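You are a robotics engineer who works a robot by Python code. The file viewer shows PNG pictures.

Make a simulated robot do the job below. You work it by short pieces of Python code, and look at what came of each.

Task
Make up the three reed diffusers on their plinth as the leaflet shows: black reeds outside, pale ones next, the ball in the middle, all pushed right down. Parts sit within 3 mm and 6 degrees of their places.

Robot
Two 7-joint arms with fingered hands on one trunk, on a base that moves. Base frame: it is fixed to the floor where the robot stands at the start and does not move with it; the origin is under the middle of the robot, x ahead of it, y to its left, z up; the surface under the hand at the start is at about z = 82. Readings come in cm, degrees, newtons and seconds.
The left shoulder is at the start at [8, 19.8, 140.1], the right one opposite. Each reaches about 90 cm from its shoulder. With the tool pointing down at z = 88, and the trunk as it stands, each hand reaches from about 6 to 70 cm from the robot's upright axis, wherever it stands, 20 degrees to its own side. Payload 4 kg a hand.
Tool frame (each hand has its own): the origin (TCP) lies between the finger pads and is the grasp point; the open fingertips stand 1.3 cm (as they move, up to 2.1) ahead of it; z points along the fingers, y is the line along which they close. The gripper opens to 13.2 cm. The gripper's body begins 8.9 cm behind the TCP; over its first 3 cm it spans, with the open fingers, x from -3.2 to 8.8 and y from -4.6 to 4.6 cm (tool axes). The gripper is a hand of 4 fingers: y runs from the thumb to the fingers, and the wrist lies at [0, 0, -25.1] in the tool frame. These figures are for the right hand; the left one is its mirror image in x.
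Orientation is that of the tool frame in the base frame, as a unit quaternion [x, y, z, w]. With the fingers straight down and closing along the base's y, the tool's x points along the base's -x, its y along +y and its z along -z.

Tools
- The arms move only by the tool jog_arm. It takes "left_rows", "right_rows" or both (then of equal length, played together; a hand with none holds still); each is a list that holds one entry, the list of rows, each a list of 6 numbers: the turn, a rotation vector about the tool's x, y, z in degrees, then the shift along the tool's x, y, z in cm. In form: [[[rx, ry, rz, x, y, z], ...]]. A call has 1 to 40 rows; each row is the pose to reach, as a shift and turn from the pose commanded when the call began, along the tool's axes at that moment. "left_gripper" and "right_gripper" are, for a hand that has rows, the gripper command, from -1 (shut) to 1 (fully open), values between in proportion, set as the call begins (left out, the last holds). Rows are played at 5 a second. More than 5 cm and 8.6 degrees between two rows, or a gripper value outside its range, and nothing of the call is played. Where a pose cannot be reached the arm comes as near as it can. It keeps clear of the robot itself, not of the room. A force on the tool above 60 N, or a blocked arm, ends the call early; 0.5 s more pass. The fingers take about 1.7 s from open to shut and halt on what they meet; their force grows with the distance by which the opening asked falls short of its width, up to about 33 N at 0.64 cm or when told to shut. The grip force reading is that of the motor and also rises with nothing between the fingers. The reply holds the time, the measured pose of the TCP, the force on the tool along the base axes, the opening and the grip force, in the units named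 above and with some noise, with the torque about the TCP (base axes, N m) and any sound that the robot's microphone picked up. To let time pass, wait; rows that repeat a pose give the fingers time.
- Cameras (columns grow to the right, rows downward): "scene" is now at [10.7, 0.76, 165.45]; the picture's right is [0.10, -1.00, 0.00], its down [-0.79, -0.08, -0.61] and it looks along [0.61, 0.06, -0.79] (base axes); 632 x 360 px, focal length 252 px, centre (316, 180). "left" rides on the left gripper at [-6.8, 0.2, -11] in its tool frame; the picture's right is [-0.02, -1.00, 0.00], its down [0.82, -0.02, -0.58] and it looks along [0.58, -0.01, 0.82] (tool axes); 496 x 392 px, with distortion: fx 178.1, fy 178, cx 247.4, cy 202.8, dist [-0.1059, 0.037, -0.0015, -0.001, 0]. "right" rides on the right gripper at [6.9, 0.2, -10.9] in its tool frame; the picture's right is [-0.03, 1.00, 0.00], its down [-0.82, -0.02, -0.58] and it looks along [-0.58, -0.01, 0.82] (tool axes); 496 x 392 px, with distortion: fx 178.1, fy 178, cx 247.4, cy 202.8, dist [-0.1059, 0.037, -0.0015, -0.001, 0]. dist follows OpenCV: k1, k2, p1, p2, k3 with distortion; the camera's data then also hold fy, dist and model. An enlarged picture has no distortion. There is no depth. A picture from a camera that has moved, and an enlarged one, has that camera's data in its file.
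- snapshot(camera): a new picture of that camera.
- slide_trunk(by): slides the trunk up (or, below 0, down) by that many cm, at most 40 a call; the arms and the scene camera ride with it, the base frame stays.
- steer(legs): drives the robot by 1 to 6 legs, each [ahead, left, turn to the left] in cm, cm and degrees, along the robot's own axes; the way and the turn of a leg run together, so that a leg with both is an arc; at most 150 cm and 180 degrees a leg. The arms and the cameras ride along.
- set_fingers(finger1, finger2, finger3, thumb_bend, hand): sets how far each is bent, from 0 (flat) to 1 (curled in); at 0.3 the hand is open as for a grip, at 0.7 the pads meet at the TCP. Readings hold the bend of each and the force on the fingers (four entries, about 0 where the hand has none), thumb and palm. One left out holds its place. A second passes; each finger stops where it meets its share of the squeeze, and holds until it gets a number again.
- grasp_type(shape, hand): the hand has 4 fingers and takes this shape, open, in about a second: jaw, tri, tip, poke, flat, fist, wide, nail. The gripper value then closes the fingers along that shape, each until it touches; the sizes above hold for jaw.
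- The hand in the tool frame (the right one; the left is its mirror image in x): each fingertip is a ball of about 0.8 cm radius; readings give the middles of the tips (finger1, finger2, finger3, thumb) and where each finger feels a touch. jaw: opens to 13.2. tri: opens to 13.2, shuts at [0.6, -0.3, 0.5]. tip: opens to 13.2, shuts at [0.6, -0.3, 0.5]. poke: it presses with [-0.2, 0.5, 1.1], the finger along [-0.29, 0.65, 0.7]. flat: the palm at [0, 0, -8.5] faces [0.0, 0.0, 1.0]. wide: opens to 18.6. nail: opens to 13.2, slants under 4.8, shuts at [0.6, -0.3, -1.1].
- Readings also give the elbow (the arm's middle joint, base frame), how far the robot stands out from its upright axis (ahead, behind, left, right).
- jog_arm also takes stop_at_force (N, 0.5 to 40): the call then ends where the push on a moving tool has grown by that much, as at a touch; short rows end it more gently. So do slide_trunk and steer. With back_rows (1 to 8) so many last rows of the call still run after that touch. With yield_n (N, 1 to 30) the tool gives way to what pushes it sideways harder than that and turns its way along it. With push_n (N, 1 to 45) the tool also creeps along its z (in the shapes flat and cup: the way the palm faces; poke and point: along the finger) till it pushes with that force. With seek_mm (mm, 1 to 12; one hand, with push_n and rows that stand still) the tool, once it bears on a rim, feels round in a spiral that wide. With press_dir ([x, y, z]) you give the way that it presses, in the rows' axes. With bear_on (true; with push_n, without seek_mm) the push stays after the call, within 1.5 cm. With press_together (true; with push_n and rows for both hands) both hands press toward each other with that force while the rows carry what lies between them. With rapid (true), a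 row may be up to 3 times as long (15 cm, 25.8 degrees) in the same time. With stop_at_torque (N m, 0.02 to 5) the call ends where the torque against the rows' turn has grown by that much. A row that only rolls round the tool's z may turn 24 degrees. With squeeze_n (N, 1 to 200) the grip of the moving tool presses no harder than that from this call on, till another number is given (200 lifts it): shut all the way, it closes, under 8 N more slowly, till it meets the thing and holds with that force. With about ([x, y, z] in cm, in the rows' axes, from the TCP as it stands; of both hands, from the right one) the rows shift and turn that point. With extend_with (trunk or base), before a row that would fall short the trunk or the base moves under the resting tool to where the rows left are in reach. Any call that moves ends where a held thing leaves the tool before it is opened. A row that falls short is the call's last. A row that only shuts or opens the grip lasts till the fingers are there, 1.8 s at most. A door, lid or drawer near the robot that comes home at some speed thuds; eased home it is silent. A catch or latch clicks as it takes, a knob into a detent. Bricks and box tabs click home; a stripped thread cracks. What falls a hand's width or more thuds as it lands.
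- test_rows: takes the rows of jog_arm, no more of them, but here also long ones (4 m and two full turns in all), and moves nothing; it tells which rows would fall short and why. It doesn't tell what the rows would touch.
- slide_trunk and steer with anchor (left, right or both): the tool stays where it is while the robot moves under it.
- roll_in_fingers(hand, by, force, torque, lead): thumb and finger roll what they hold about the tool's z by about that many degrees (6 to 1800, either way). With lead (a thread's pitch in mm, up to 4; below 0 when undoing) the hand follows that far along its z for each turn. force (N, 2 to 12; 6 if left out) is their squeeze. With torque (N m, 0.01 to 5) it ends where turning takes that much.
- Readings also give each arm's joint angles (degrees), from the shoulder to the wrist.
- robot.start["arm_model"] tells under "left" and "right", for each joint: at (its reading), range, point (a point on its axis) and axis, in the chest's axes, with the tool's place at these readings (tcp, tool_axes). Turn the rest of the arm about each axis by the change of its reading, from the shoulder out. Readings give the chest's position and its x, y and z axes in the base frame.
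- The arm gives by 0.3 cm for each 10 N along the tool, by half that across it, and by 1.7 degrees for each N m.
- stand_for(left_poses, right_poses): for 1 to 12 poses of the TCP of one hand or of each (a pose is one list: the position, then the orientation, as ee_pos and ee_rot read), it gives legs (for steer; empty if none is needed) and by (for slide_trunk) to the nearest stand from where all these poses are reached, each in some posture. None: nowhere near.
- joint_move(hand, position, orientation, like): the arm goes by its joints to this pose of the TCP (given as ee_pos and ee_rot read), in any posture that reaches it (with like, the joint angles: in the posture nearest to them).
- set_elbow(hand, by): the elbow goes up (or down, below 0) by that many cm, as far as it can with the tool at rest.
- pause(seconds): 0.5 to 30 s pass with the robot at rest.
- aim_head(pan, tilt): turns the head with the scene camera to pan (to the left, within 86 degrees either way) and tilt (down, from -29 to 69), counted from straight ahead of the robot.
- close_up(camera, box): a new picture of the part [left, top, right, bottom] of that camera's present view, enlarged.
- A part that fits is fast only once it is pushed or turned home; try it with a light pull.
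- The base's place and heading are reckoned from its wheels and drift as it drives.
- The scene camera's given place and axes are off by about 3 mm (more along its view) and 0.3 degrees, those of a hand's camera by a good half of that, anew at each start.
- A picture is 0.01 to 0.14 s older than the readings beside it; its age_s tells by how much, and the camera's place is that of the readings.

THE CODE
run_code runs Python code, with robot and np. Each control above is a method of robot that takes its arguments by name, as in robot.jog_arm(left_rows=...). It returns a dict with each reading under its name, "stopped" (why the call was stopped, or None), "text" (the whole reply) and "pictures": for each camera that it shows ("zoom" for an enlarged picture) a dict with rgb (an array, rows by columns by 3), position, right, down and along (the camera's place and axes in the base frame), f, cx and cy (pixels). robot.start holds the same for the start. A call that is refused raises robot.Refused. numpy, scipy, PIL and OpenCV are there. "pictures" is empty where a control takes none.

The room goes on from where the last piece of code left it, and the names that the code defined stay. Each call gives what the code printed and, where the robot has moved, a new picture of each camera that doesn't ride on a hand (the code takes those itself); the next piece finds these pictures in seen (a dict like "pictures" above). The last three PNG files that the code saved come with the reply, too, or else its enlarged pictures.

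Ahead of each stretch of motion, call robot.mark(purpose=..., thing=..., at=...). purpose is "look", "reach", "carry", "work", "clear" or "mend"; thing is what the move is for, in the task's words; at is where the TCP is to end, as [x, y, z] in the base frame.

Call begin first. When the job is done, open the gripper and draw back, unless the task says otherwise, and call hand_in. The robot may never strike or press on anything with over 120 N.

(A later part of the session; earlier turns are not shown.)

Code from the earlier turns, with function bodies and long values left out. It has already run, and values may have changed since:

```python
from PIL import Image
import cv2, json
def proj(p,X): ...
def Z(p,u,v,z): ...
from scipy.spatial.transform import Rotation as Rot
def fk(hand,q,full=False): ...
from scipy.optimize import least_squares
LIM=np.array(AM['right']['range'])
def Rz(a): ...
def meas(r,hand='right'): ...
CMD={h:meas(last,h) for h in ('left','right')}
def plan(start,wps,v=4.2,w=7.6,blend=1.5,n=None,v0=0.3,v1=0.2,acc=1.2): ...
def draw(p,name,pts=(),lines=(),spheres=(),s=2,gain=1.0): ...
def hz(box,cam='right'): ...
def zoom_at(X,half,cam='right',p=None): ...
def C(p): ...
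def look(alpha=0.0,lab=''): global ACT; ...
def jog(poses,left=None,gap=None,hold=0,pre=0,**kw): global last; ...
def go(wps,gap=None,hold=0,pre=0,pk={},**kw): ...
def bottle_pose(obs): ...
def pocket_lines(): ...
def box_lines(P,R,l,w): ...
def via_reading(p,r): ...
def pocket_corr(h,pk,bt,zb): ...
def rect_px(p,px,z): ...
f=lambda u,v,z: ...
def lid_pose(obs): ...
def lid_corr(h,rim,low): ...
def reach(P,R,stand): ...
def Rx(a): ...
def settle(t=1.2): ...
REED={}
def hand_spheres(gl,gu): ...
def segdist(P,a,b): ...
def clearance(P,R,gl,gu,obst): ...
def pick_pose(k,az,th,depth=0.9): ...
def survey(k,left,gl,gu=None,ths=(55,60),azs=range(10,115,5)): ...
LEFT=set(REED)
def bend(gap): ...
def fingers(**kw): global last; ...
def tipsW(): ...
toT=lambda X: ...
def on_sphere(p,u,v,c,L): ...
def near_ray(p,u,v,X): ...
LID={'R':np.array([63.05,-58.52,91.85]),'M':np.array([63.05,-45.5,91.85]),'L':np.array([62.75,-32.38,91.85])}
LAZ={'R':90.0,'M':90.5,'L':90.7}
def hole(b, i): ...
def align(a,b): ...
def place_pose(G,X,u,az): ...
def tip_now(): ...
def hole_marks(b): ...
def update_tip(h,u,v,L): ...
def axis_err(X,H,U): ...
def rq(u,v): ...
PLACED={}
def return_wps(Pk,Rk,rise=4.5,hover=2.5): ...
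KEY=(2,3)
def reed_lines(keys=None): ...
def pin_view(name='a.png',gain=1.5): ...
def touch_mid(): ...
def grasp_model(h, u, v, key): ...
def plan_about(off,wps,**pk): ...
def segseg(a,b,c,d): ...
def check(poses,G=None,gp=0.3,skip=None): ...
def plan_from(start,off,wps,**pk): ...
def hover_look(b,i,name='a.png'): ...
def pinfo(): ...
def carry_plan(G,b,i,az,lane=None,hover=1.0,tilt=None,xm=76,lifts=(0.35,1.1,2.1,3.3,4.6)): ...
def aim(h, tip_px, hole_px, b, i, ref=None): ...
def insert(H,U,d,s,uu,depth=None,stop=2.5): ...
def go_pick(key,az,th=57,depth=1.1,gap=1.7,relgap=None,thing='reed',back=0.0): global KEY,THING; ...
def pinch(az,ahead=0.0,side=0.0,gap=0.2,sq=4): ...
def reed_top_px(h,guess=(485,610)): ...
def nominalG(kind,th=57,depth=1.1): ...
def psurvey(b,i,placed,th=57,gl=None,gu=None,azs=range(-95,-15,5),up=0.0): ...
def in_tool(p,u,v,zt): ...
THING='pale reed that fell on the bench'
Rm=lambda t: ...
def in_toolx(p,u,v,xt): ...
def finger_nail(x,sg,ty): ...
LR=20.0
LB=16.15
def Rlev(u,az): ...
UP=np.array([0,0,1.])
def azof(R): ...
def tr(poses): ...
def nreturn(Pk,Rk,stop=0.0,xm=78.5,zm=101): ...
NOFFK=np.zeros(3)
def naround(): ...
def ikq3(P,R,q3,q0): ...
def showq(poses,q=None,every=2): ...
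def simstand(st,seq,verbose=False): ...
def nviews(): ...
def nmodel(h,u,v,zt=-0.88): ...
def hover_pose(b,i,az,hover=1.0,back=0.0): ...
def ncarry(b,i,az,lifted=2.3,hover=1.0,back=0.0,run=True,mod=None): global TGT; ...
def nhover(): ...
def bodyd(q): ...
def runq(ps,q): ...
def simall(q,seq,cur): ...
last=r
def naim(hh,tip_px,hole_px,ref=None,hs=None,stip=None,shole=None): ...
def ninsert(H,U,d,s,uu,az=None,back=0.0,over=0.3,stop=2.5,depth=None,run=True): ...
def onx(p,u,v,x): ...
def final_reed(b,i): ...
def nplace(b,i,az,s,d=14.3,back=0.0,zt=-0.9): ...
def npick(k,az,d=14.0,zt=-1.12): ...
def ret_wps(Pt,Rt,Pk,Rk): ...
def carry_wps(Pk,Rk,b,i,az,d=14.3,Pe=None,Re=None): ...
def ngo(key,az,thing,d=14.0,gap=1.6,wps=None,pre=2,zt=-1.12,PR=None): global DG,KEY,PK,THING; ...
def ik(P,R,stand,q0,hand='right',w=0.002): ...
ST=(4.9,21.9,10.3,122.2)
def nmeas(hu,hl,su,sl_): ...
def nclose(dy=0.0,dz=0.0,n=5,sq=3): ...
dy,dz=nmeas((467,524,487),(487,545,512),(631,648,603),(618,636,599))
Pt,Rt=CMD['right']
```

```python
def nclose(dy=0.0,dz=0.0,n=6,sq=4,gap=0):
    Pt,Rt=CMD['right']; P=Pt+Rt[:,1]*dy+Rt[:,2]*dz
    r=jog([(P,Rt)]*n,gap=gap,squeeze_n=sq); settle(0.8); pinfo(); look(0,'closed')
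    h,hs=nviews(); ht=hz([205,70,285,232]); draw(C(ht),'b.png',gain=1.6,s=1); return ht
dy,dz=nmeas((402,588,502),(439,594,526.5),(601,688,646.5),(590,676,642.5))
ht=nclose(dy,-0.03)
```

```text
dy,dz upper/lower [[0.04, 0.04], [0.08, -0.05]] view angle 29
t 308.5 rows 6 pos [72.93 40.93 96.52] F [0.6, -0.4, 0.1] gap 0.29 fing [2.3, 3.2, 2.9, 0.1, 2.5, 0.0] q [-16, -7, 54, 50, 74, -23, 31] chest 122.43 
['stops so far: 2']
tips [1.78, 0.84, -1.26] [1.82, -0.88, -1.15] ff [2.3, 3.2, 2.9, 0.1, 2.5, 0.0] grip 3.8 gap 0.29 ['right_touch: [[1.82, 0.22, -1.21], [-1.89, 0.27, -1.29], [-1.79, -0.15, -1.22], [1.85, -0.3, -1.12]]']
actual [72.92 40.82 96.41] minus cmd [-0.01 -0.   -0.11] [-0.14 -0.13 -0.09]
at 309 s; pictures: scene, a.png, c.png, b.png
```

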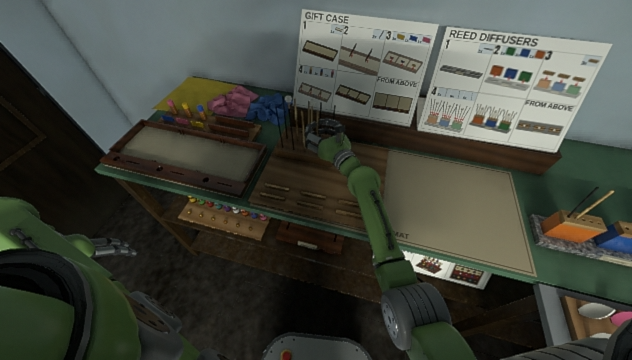

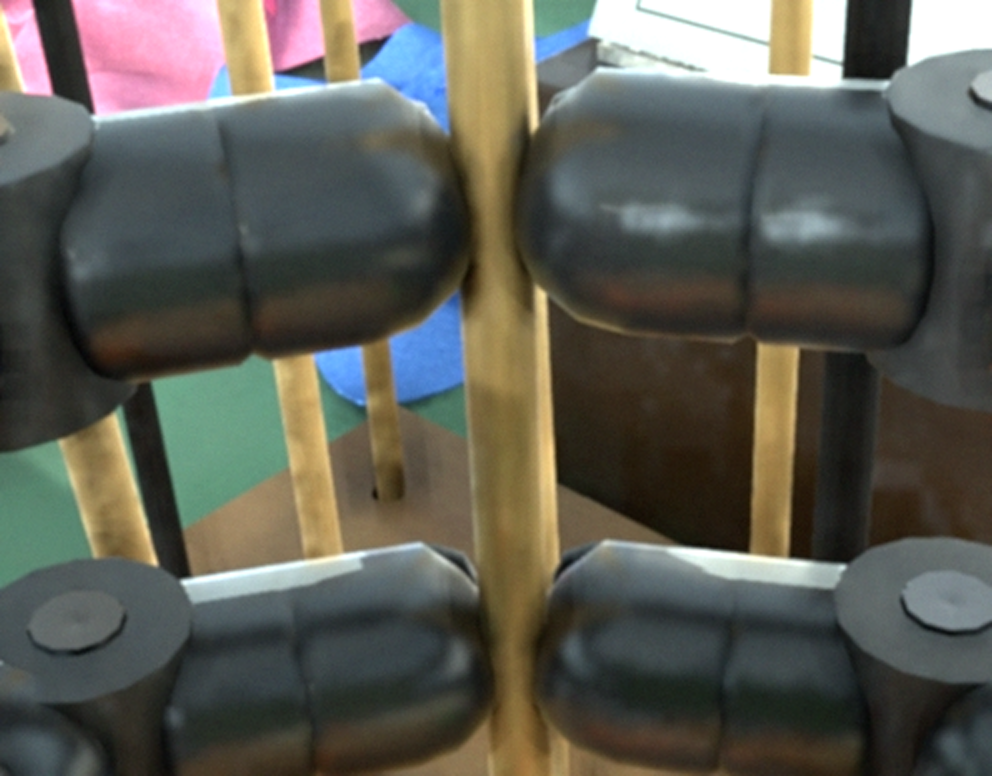

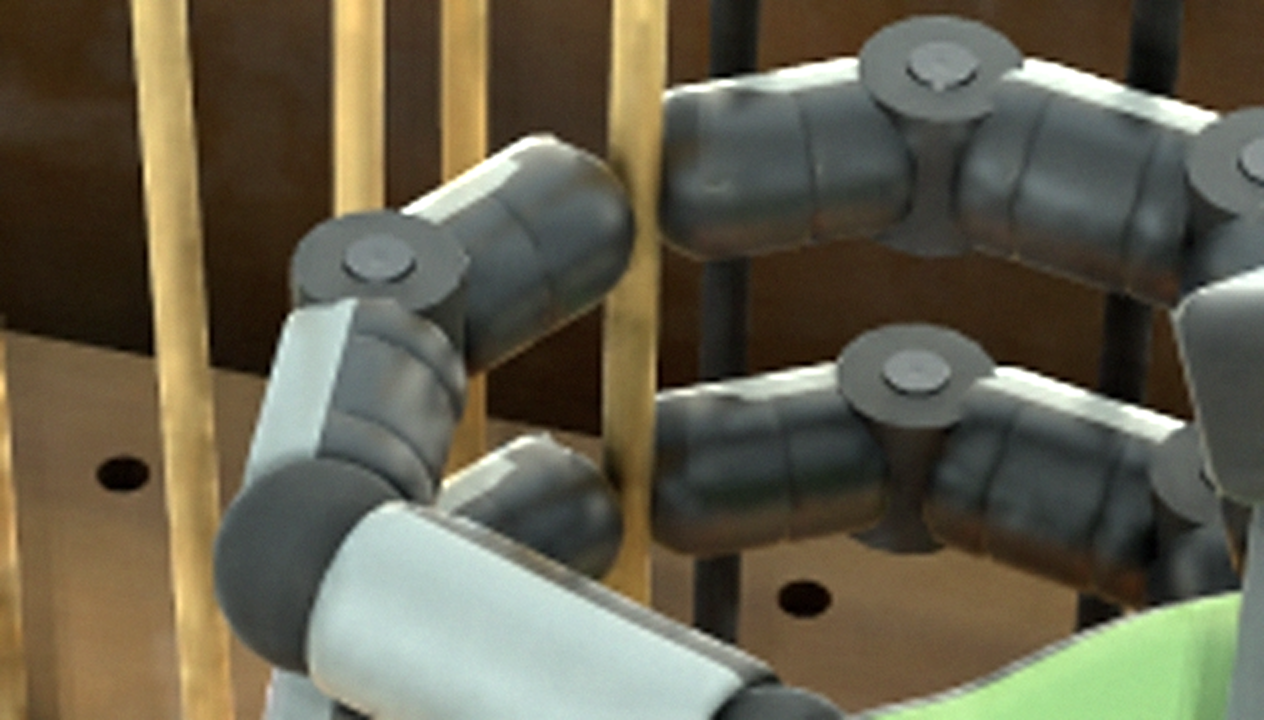

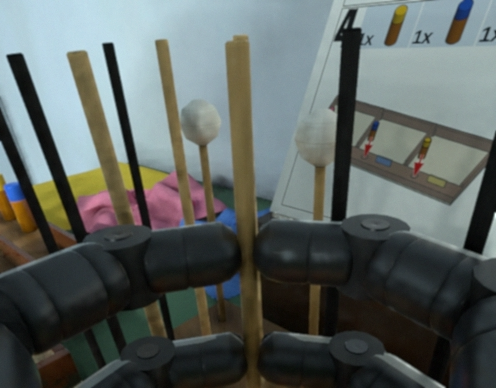

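```python
def nmodel(h,u,v,zt=-1.15):
    top=in_tool(h,u,v,zt); L=LB if REED[KEY]['kind']=='O' else LR
    tip=np.array([top[0]-L,0,zt]); print('top',top,'tip',tip); return dict(top=np.r_[top[0],0,zt],tip=tip,L=L,mid=zt)
G=nmodel(ht,474,85)
def ctab(b,i,azs,ss=(0,-1,-2,-2.5,-3,-3.5,-4,-5,-6,-7,-8.4)):
    for z_ in azs: print('  ',z_,[float(clearance(*nplace(b,i,z_,s,-G['tip'][0],0,G['mid']),0.25,0.25,PLACED)[0]) for s in ss])
ctab('R',1,(-35,-40,-45,-50,-55))
for az in (-38,-45):
    TGT=('R',1,az); ps=ncarry('R',1,az,lifted=0,run=False); ps+=plan(ps[-1],[nplace('R',1,az,-4,13.7)],v=1); Q,e,bd=runq(ps,np.array(last['right_joint angles'])); print(az,round(bd,1),e); print(np.round(Q[-12:]).astype(int))
```

```text
top [ 6.28 -0.14 -1.15] tip [-13.72   0.    -1.15]
   -35 [2.64, 1.72, 0.85, 0.46, 0.11, -0.17, -0.34, -0.24, 0.34, -0.12, -0.31]
   -40 [2.69, 1.78, 0.93, 0.55, 0.21, -0.05, -0.21, -0.12, 0.43, -0.01, -0.18]
   -45 [2.75, 1.85, 1.01, 0.64, 0.31, 0.06, -0.09, -0.0, 0.52, 0.1, -0.06]
   -50 [2.79, 1.9, 1.08, 0.71, 0.4, 0.16, 0.01, 0.1, 0.6, 0.2, 0.04]
   -55 [2.83, 1.95, 1.14, 0.78, 0.47, 0.24, 0.1, 0.18, 0.67, 0.28, 0.13]
34 rows; hand (np.float64(1.01), 4, "((1, 4), 'lo1_1')") reed (np.float64(1.05), 33, "('R', 0)") every row is in reach
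NOT RUN
-38 11.5 0.00032607827331652175
[[ 64  24  46  32  78 -31  26]
 [ 65  22  48  32  75 -27  26]
 [ 66  21  49  32  73 -24  27]
 [ 67  19  49  34  74 -24  26]
 [ 68  18  48  35  76 -24  24]
 [ 68  18  47  36  77 -25  24]
 [ 68  19  45  37  78 -25  22]
 [ 69  19  43  38  80 -24  20]
 [ 69  20  40  39  82 -24  17]
 [ 69  21  37  40  85 -24  15]
 [ 69  21  35  41  87 -24  12]
 [ 69  22  33  42  89 -24  11]]
34 rows; hand (np.float64(1.01), 4, "((1, 4), 'lo1_1')") reed (np.float64(1.05), 33, "('R', 0)") every row is in reach
NOT RUN
-45 11.5 0.0005526780905703707
[[ 62  21  50  32  67 -22  31]
 [ 63  19  53  29  63 -17  32]
 [ 63  17  56  27  60 -13  33]
 [ 64  16  55  29  61 -12  32]
 [ 65  15  54  31  62 -13  31]
 [ 65  15  53  33  63 -13  31]
 [ 65  15  50  34  64 -13  29]
 [ 65  16  47  37  66 -13  27]
 [ 66  17  43  39  68 -13  25]
 [ 66  18  39  42  71 -13  23]
 [ 66  19  35  44  73 -13  20]
 [ 66  20  32  45  74 -13  19]]
at 309 s; pictures: scene
```

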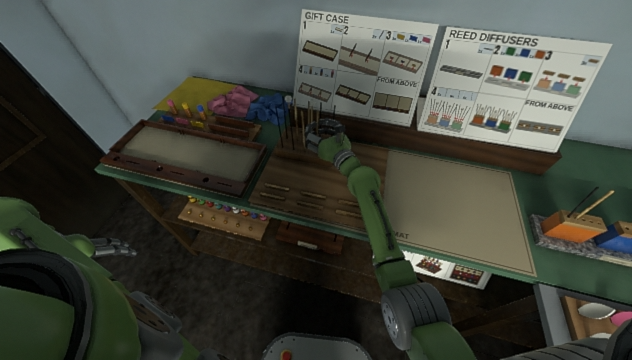

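```python
def ncarry(b,i,az,lifted=0.0,hover=0.9,back=0.0,run=True,mod=None):
    global TGT
    Pt,Rt=CMD['right']; Pk=Pt-Rt[:,0]*lifted; Pe,Re=hover_pose(b,i,az,hover,back); TGT=(b,i,az)
    w=carry_wps(Pk,Rt,b,i,az,Pe=Pe,Re=Re)
    if mod: w=mod(w)
    poses=plan(CMD['right'],w[:1],v=1.3,v0=0.3,v1=1.3,acc=0.6); poses+=plan(poses[-1],w[1:],blend=0.8,v=4.4,w=7.0,v0=1.3,acc=0.9)
    c=check(poses,G,0.3,KEY); Q,e,bd=runq(poses,np.array(last['right_joint angles'])); print('body',round(bd,1),'err',round(e,2),np.round(Q[-1]).astype(int))
    if not (c[0]>0.1 and c[1]>0.15 and c[2] and bd>7.8) or len(poses)>39 or not run: print('NOT RUN'); return poses
    LEFT.discard(KEY)
    robot.mark(purpose='carry',thing=THING,at=Pe.tolist())
    r=jog(poses,hold=1); pinfo()
    if r['stopped']: return None
    return nhover()
NOFFP=np.array([0.05,0.0,0.0])
res=ncarry('R',1,-41)
```

```text
34 rows; hand (np.float64(1.01), 4, "((1, 4), 'lo1_1')") reed (np.float64(1.06), 33, "('R', 0)") every row is in reach
body 11.5 err 0.0 [ 67  17  49  36  72 -20  26]
t 316.2 rows 35 pos [ 63.27 -56.22 106.37] F [-0.2, 0.7, 0.0] gap 0.29 fing [2.1, 3.1, 3.0, 0.0, 2.1, 0.0] q [67, 16, 47, 38, 72, -20, 26] chest 122.8 
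['stops so far: 2']
tips [1.84, 0.78, -1.19] [1.79, -0.92, -1.24] ff [2.1, 3.1, 3.0, 0.0, 2.1, 0.0] grip 3.9 gap 0.29 ['right_touch: [[1.73, 0.16, -1.21], [-1.82, 0.31, -1.12], [-1.73, -0.18, -1.17], [1.73, -0.32, -1.12]]']
actual [ 63.3  -56.22 106.49] minus cmd [-0.29  0.13  0.03] [-0.07 -0.12 -0.1 ]
at 316 s; pictures: scene, a.png, b.png
```

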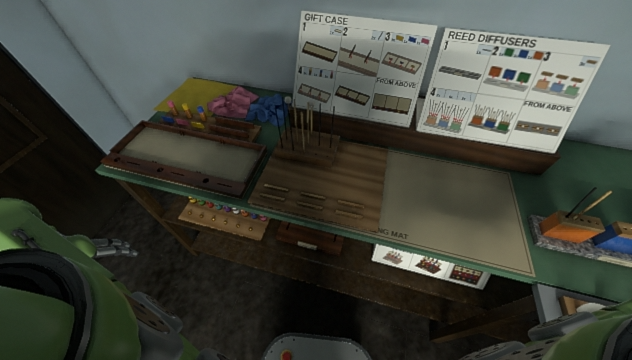

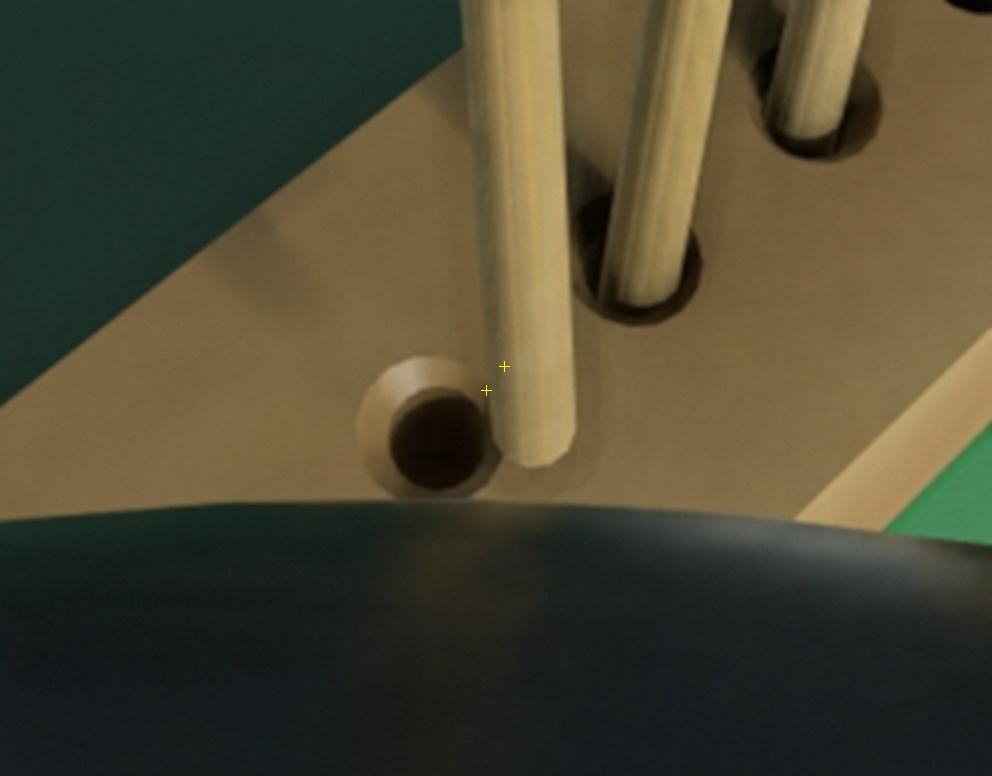

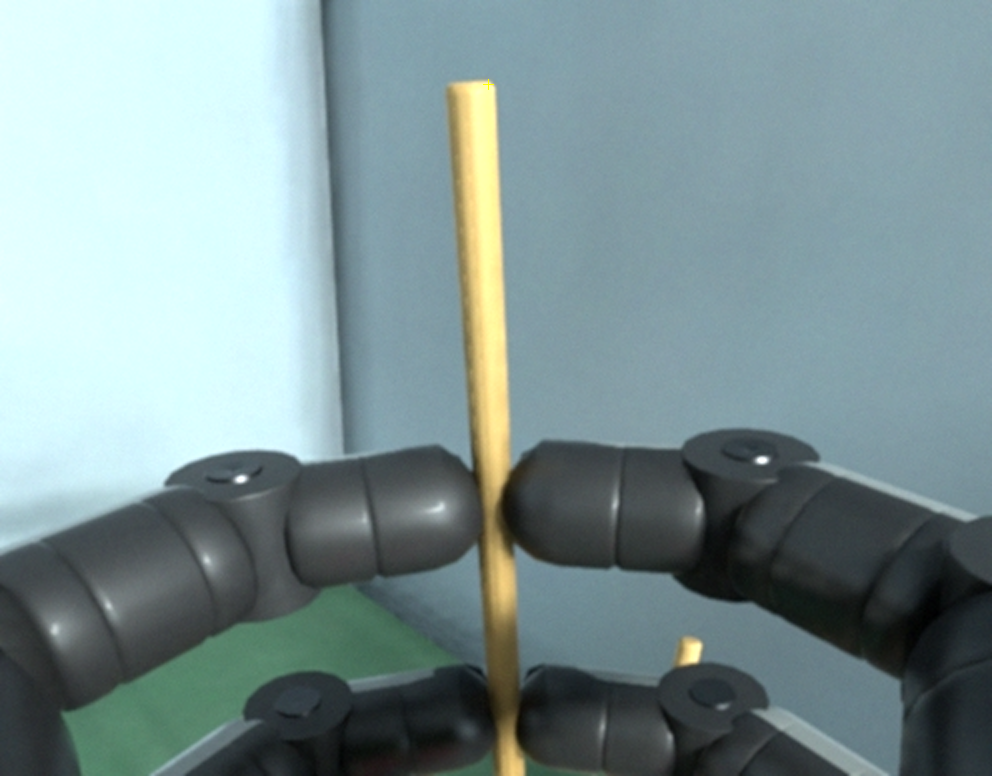

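```python
hh,ht,hs=res
A=naim(hh,(535,442),(432,428))
print(Z(C(hh),640,258,91.85),Z(C(hh),817,98,91.85),LID['R'])
```

```text
hand only: lid [ 62.81 -58.44  91.85] tip in tool [-13.72   0.17  -1.58] corr [ 0.79  0.07 -0.01] height 0.9
angle off [-0.26 -1.97  0.21]
[ 62.77 -58.46  91.85] [ 62.8  -60.15  91.85] [ 62.77 -58.78  91.85]
at 316 s; pictures: none, as the robot has not moved
```

```python
LID['R']=np.array([62.8,-58.45,91.85])
for k in list(PLACED): PLACED[k]=final_reed(*k)
ht=ninsert(*A,depth=2.9)
```

```text
14 rows; hand (np.float64(-0.0), 13, "(('R', 0), 'up1_0')") reed (9,) every row is in reach
body 22.2 err 0.0
t 318.4 rows 15 pos [ 63.77 -56.37 105.36] F [-1.4, 0.4, 0.1] gap 0.24 fing [2.0, 3.2, 3.1, 0.0, 1.8, 0.0] q [67, 19, 39, 43, 78, -19, 21] chest 122.79 STOP stopped in row 9 (right hand): the force on the tool changed by as much as was asked; the 
['stops so far: 2']
actual [ 63.65 -56.25 105.26] minus cmd [-0.25  0.1  -0.01] [ 0.12  0.13 -0.26]
tip now [ 62.79 -56.81  91.48] top [ 62.89 -54.79 111.38] reading dz 0.1
tips [1.84, 0.78, -1.19] [1.74, -0.97, -1.13] ff [2.0, 3.2, 3.1, 0.0, 1.8, 0.0] grip 3.7 gap 0.24 ['right_touch: [[1.77, 0.21, -1.11], [-1.8, 0.31, -1.31], [-1.75, -0.18, -1.29], [1.82, -0.31, -1.14]]']
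at 318 s; pictures: scene, b.png, a.png
```

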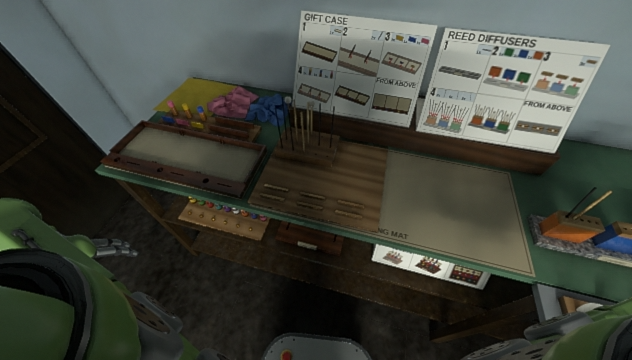

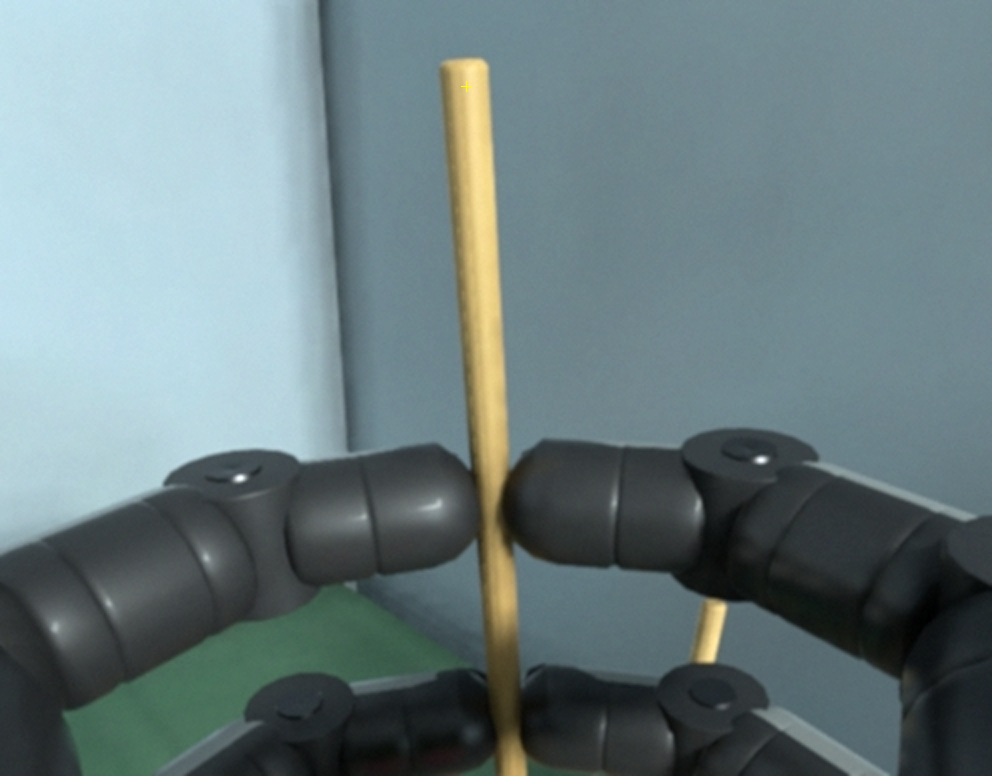

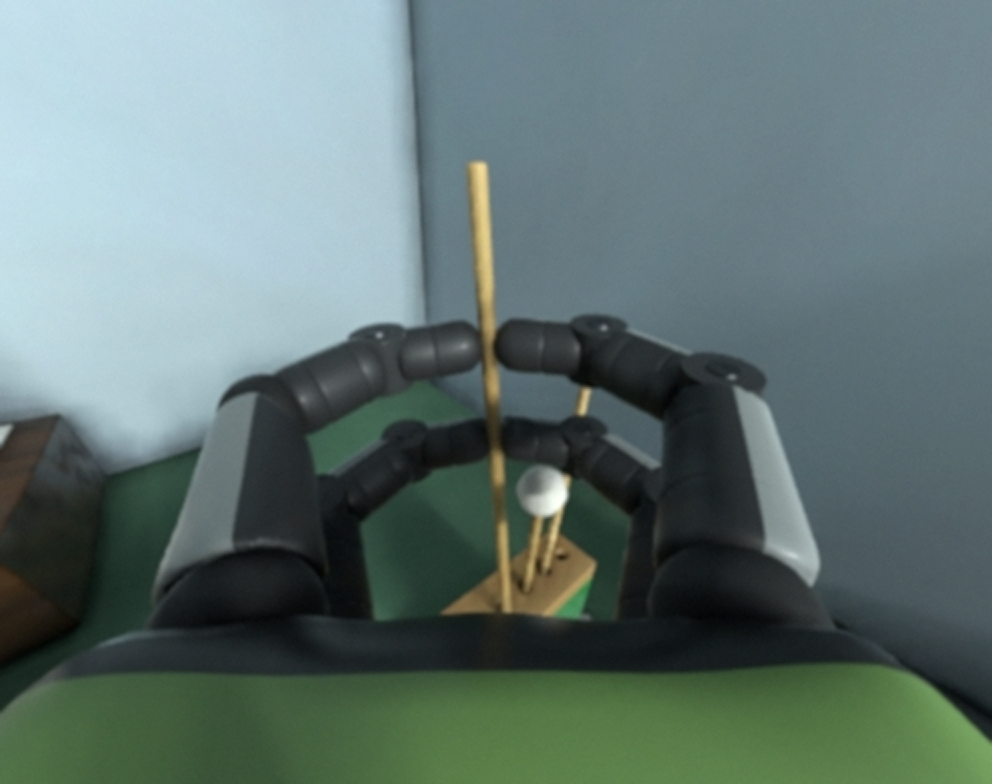

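```python
hh=hz([229,275,277,313]); draw(C(hh),'a.png',gain=1.4,pts=[tip_now(),hole('R',1)[0]])
```

```text
at 318 s; pictures: a.png
```

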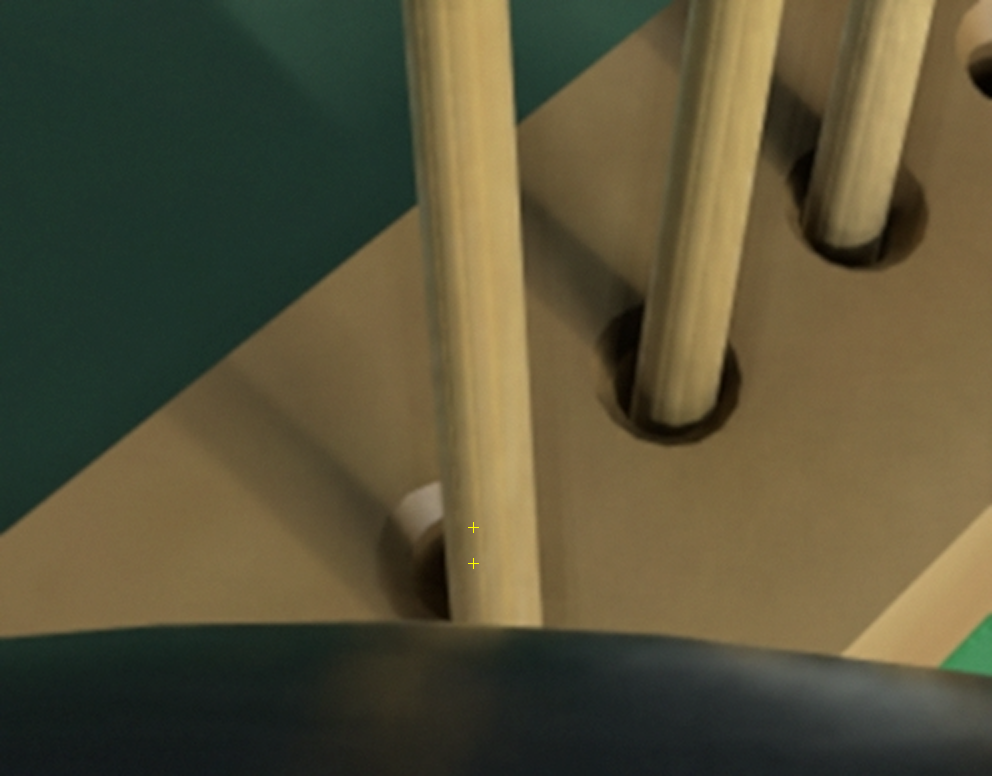

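```python
Pt,Rt=CMD['right']; H,U=hole('R',1)
robot.mark(purpose='mend',thing='pale reed',at=(Pt+U*0.6).tolist())
dv=Rt[:,2]*0.35-Rt[:,1]*0.25
r=jog([(Pt+U*0.4,Rt),(Pt+U*0.6+dv*0.5,Rt),(Pt+U*0.6+dv,Rt)]); settle(); look(0,'up'); pinfo()
hh=hz([229,275,277,313]); draw(C(hh),'a.png',gain=1.4)
ht=hz([205,70,285,232]); draw(C(ht),'b.png',gain=1.6,s=1)
```

```text
t 319.5 rows 3 pos [ 64.09 -56.21 106.  ] F [0.3, -0.2, -0.3] gap 0.25 fing [2.0, 2.9, 2.9, 0.0, 2.0, 0.0] q [66, 19, 41, 42, 76, -18, 22] chest 122.8 
['stops so far: 2']
actual [ 64.07 -56.24 105.92] minus cmd [-0.26  0.09  0.04] [ 0.22  0.09 -0.32]
tips [1.84, 0.78, -1.19] [1.78, -0.89, -1.08] ff [2.0, 2.9, 2.9, 0.0, 2.0, 0.0] grip 3.6 gap 0.25 ['right_touch: [[1.83, 0.19, -1.06], [-1.85, 0.3, -1.33], [-1.86, -0.3, -1.26], [1.81, -0.33, -1.04]]']
at 319 s; pictures: scene, a.png, b.png
```

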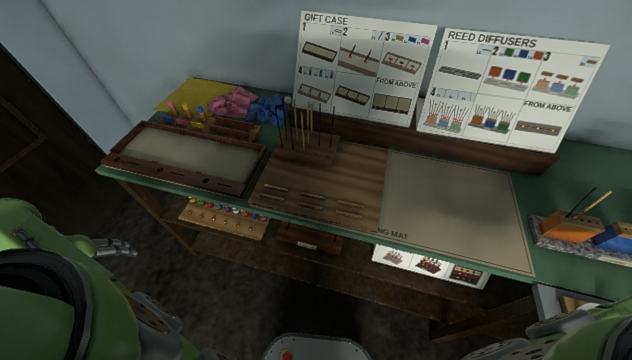

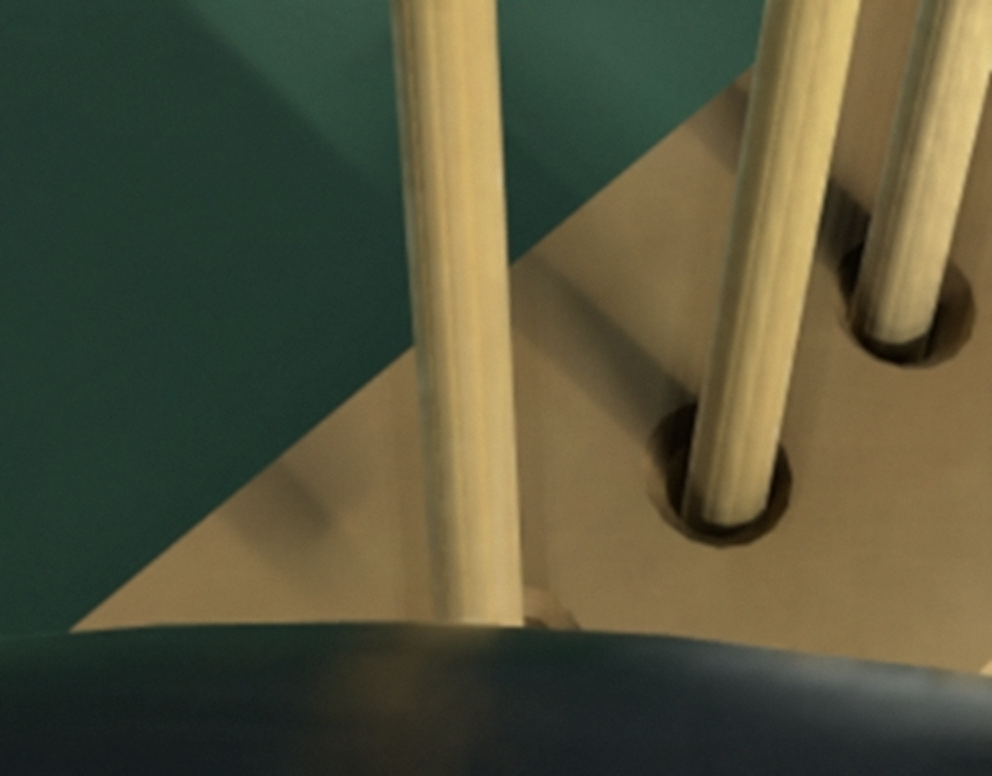

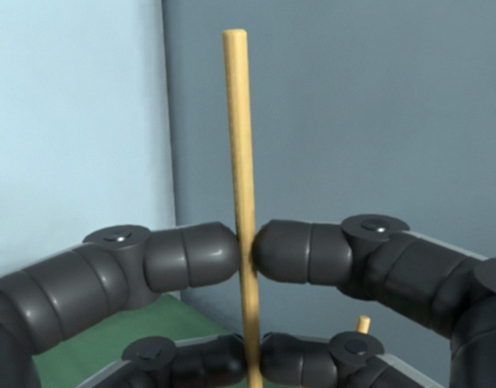

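```python
robot.mark(purpose='look',thing='pale reed and green lid',at=CMD['right'][0].tolist())
r=robot.aim_head(pan=-24,tilt=47); last=r; PAN=True; settle(0.8); pinfo(); look(0,'pan')
H,U=hole('R',1); hs=zoom_at(H+[0,0,1.5],20,'scene'); draw(C(hs),'c.png',gain=1.5,pts=[H,hole('R',0)[0]])
hh=hz([229,275,277,313]); draw(C(hh),'a.png',gain=1.4)
```

```text
tips [1.84, 0.78, -1.19] [1.78, -0.89, -1.08] ff [2.0, 2.9, 2.9, 0.0, 2.0, 0.1] grip 3.9 gap 0.25 ['right_touch: [[1.84, 0.18, -1.11], [-1.8, 0.34, -1.31], [-1.82, -0.16, -1.21], [1.86, -0.36, -1.06]]']
actual [ 64.07 -56.23 105.93] minus cmd [-0.26  0.1   0.05] [ 0.21  0.1  -0.33]
at 321 s; pictures: scene, c.png, a.png
```

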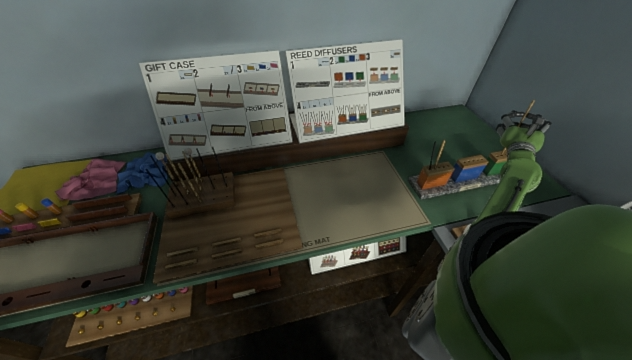

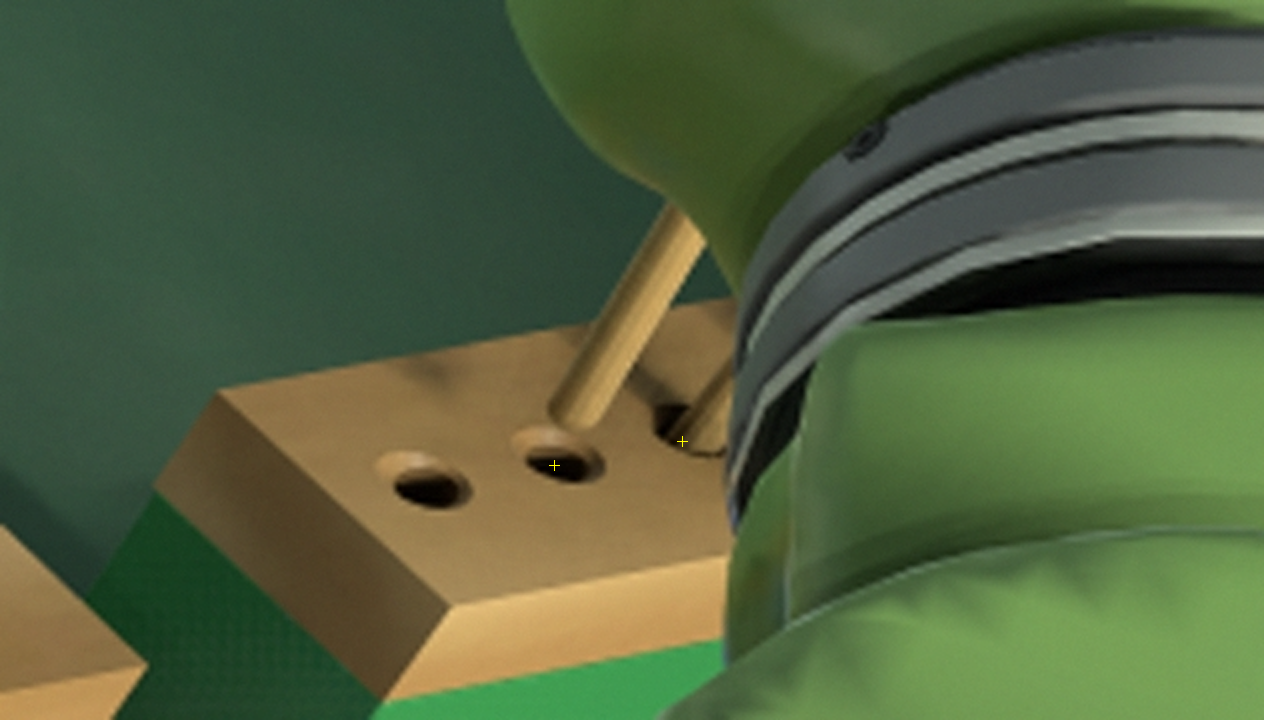

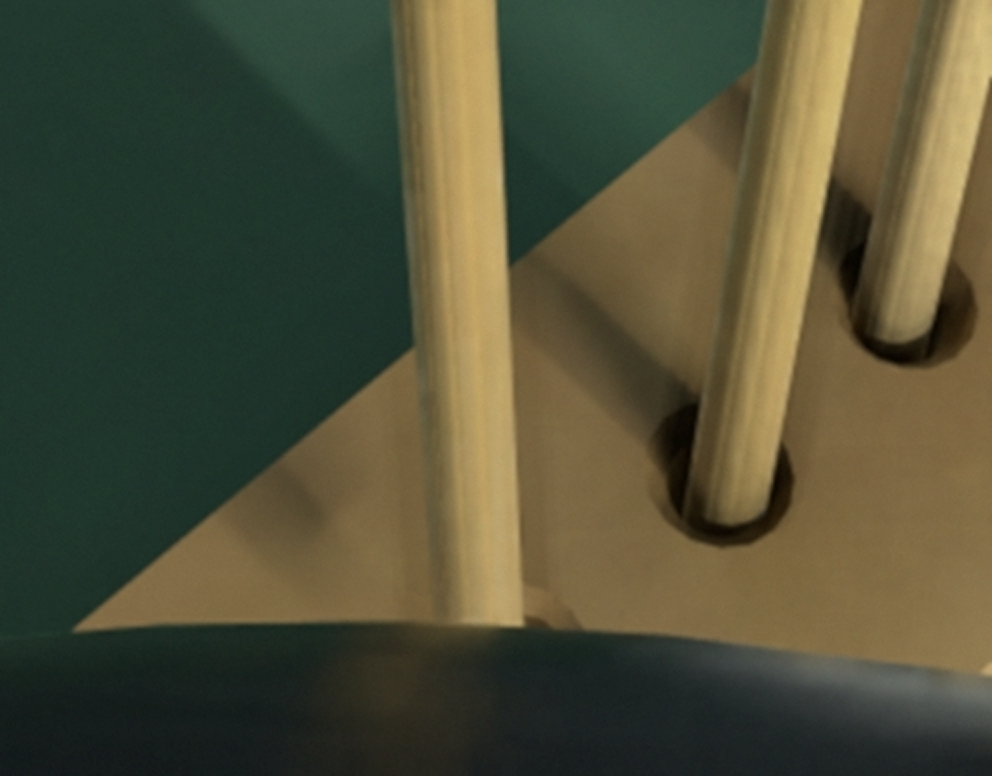

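```python
Xh=Z(C(hs),558,455,91.85); print('hole',Xh,Z(C(hs),423,480,91.85)); e=Rz(LAZ['R'])@np.array([1.,0,0]); Hs=Xh-e*0.07
for dz in (0.5,0.65,0.8):
    Xt=Z(C(hs),575,414,91.85+dz); d,s=axis_err(Xt,Hs,U); print(dz,Xt,d,s,'in tool',ACT[1].T@d)
Hh=Z(C(hh),722,476,91.85)+e*1.65; print('hole by hand cam',Hh)
Xt=Z(C(hs),575,414,92.5); Xtip=Xt-Hs+Hh; print('tip in tool',ACT[1].T@(Xtip-ACT[0]), proj(C(hh),Xtip)*2)
```

```text
hole [ 62.94 -56.97  91.85] [ 62.93 -55.24  91.85]
0.5 [ 63.04 -56.95  92.35] [-0.11 -0.03  0.  ] 0.5058058358701588 in tool [ 0.    0.09 -0.06]
0.65 [ 62.92 -56.75  92.5 ] [ 0.02 -0.22  0.02] 0.6764159066201735 in tool [-0.    0.15  0.16]
0.8 [ 62.79 -56.54  92.65] [ 0.15 -0.4   0.04] 0.8470259773701695 in tool [-0.01  0.21  0.38]
hole by hand cam [ 62.75 -56.75  91.85]
tip in tool [-13.33   0.28  -2.11] [[494.58 630.37]]
at 321 s; pictures: none, as the robot has not moved
```

```python
tipT=np.array([-13.36,0.22,-2.15]); mid=np.array([0,-0.08,-1.17]); ax=(mid-tipT)/np.linalg.norm(mid-tipT); G.update(tip=tipT,top=tipT+20*ax)
uu=ACT[1]@ax; d=ACT[1]@np.array([0,0.15,0.17]); print(np.degrees(np.cross(uu,U)))
ht=ninsert(Hh,U,d,0.66,uu,depth=2.3)
hs=zoom_at(H+[0,0,1.5],20,'scene'); draw(C(hs),'c.png',gain=1.5,s=1)
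hh=hz([229,265,277,303]); draw(C(hh),'a.png',gain=1.4)
```

```text
[-1.76 -2.13  0.22]
12 rows; hand (np.float64(0.2), 11, "(('R', 0), 'up1_0')") reed (9,) every row is in reach
body 22.9 err 0.0
t 323.6 rows 13 pos [ 63.57 -56.34 103.04] F [0.9, 0.2, -0.7] gap 0.28 fing [1.6, 3.4, 2.5, 0.1, 2.3, 0.0] q [67, 25, 20, 54, 94, -18, 4] chest 122.8 
['stops so far: 2']
actual [ 63.62 -56.33 103.08] minus cmd [-0.23  0.11  0.09] [ 0.04 -0.16  0.03]
tip now [ 62.86 -56.96  89.58] top [ 62.76 -54.81 109.46] reading dz -0.04
tips [1.86, 0.95, -1.07] [1.82, -0.89, -1.23] ff [1.6, 3.4, 2.5, 0.1, 2.3, 0.0] grip 3.8 gap 0.28 ['right_touch: [[1.76, 0.25, -1.15], [-1.75, 0.31, -1.32], [-1.83, -0.12, -1.27], [1.79, -0.26, -1.02]]']
at 324 s; pictures: scene, b.png, c.png, a.png
```

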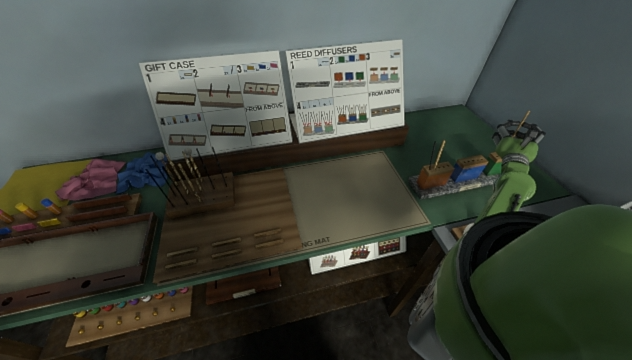

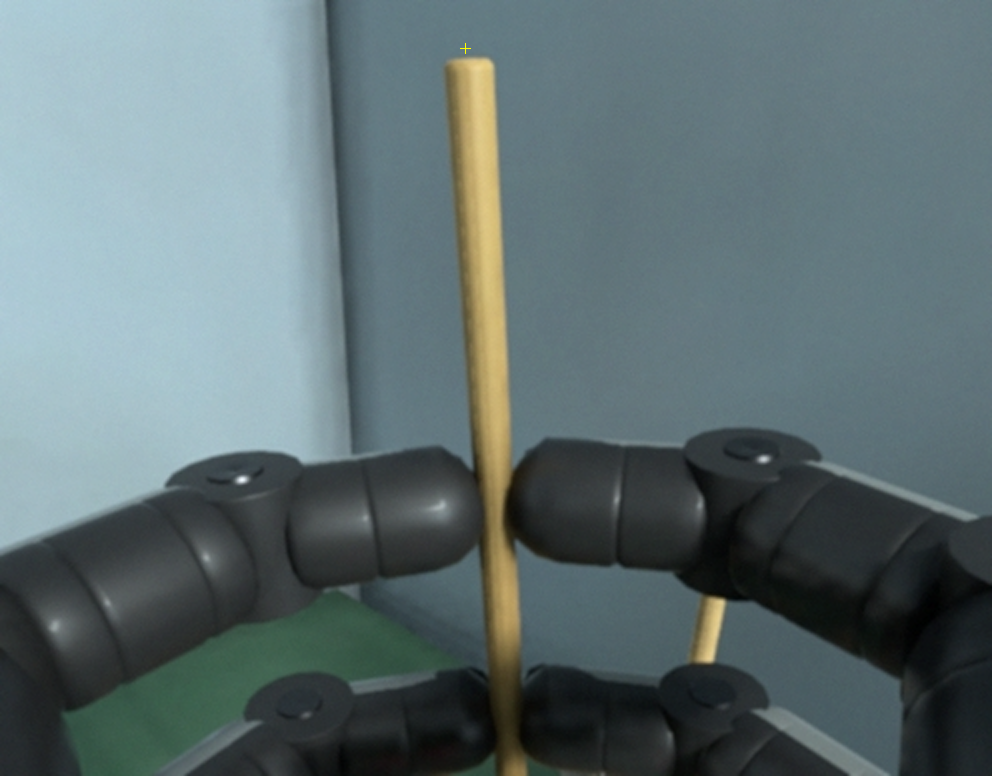

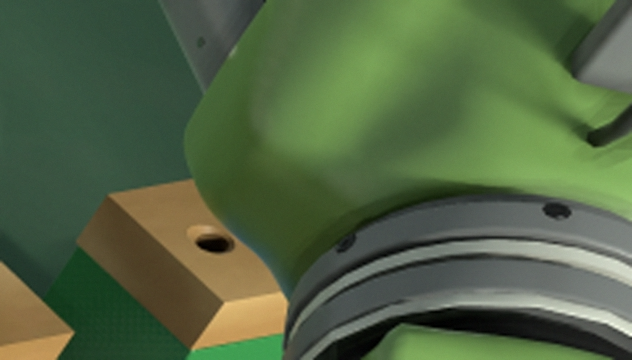

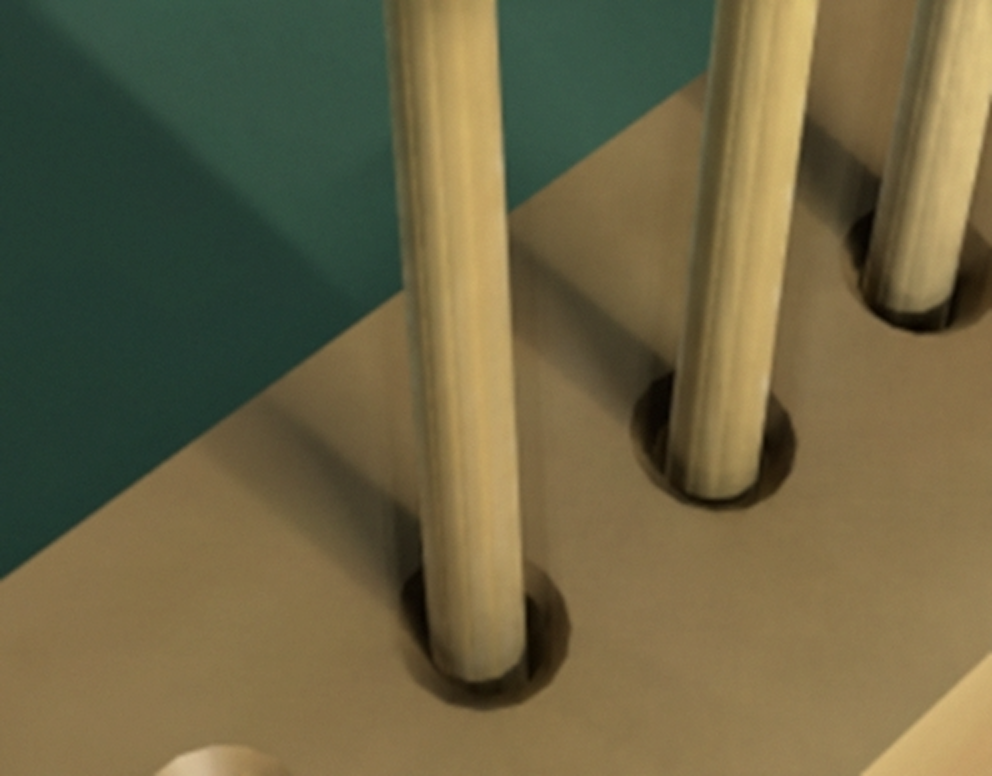

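```python
def nrelease(gap=1.3,n=3):
    robot.mark(purpose='clear',thing=THING,at=CMD['right'][0].tolist())
    r=jog([CMD['right']]*n,gap=gap); settle(1.5); look(0,'open'); b,i,az=TGT; PLACED[(b,i)]=final_reed(b,i)
    h=hz([160,70,400,260]); draw(C(h),'b.png',gain=1.5,pts=[PLACED[k]['top'] for k in PLACED if k[0]==b or abs(k[1])==2]); return h
h=nrelease()
```

```text
t 325.1 rows 3 pos [ 63.56 -56.34 103.04] F [0.6, 0.3, 0.2] gap 1.21 fing [0.0, 0.1, 0.0, 0.1, 0.0, 0.1] q [67, 25, 20, 54, 94, -18, 4] chest 122.8 
['stops so far: 2']
actual [ 63.62 -56.32 103.08] minus cmd [-0.23  0.12  0.09] [ 0.08 -0.14  0.02]
at 325 s; pictures: scene, b.png
```

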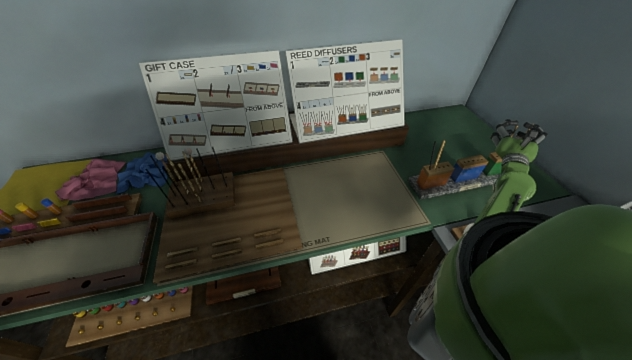

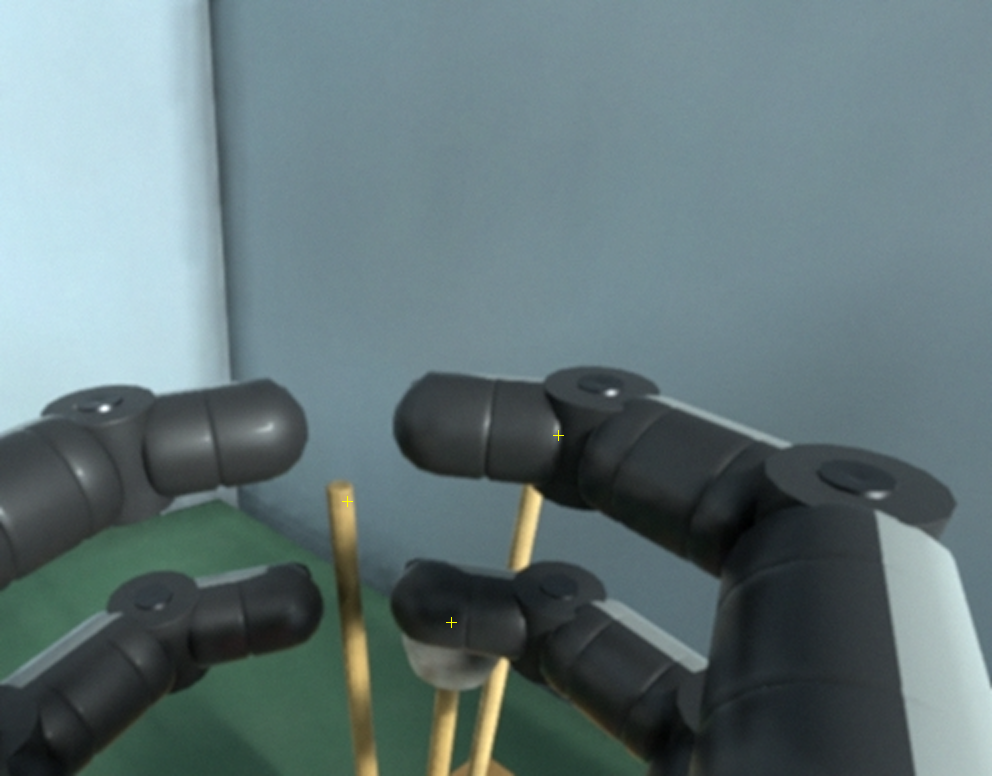

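```python
hR1=h
def rect(p,X,up,sc=107.,size=(1000,700),gain=2.0,name=None):
    # virtual upright view of point X, sc px per cm at X
    q=C(p); o=q['position']; al=X-o; D=np.linalg.norm(al); al/=D; ri=np.cross(al,up); ri/=np.linalg.norm(ri); dn=np.cross(al,ri); W,Hh=size
    uu,vv=np.meshgrid(np.arange(W)-W/2+0.5,np.arange(Hh)-Hh/2+0.5); Pn=X+uu[...,None]/sc*ri+vv[...,None]/sc*dn
    m=(proj(q,Pn.reshape(-1,3))-0.5).reshape(Hh,W,2).astype(np.float32)
    im=cv2.remap(np.clip(np.asarray(p['rgb'])*gain,0,255).astype(np.uint8),m[...,0],m[...,1],cv2.INTER_CUBIC)
    if name: Image.fromarray(im).save(name)
    return dict(ri=ri,dn=dn,sc=sc,im=im)
def nviews():
    global RV
    tw=tipsW(); M=np.mean(tw,0)
    h=hz([205,152,285,232]); draw(C(h),'a.png',gain=2.2)
    hs=zoom_at(M,30,'scene'); RV=rect(hs,M,ACT[1][:,0],name='c.png',gain=2.2); return h,hs
def nmeas(hu,hl,su,sl_):
    Rt=ACT[1]; cy=RV['ri']@Rt[:,1]; cz=RV['ri']@Rt[:,2]; out=[]
    for h_,s_,k in ((hu,su,160),(hl,sl_,130)):
        dy=(h_[2]-(h_[0]+h_[1])/2)/k; o=(s_[2]-(s_[0]+s_[1])/2)/RV['sc']; out.append((dy,(o-cy*dy)/cz))
    out=np.array(out); print('dy,dz upper/lower',np.round(out,2).tolist(),'cy,cz',round(cy,2),round(cz,2)); return out
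ST=(4.9,21.9,10.3,122.7); STAND=ST
NOFFK=np.array([0.12,-0.12,-0.2])
res=ngo((1,4),52,'black reed',gap=1.4,pre=0,zt=-1.14)
hs=zoom_at(np.array([62.8,-58.5,98.]),36,'scene'); draw(C(hs),'b.png',gain=1.5,pts=[PLACED[k]['top'] for k in PLACED if k[0]=='R']); hsR=hs
```

```text
31 rows; hand (np.float64(0.27), 0, "(('R', 0), 'up1_0')") reed (9,) every row is in reach
body 11.5 err 0.0 [ -6   6  38  53  92 -42  23]
t 332.2 rows 32 pos [76.47 37.12 96.95] F [0.0, 0.3, -0.3] gap 1.29 fing [0.0, 0.1, 0.1, 0.0, 0.1, 0.0] q [-6, 6, 37, 54, 92, -42, 23] chest 123.06 
['stops so far: 2']
actual [76.54 37.1  97.06] minus cmd [-0.08  0.1   0.05] [-0.11 -0.24 -0.05]
target in tool [-0.19  0.33 -0.04] act-cmd [-0.12  0.12 -0.  ]
at 332 s; pictures: scene, a.png, c.png, b.png
```

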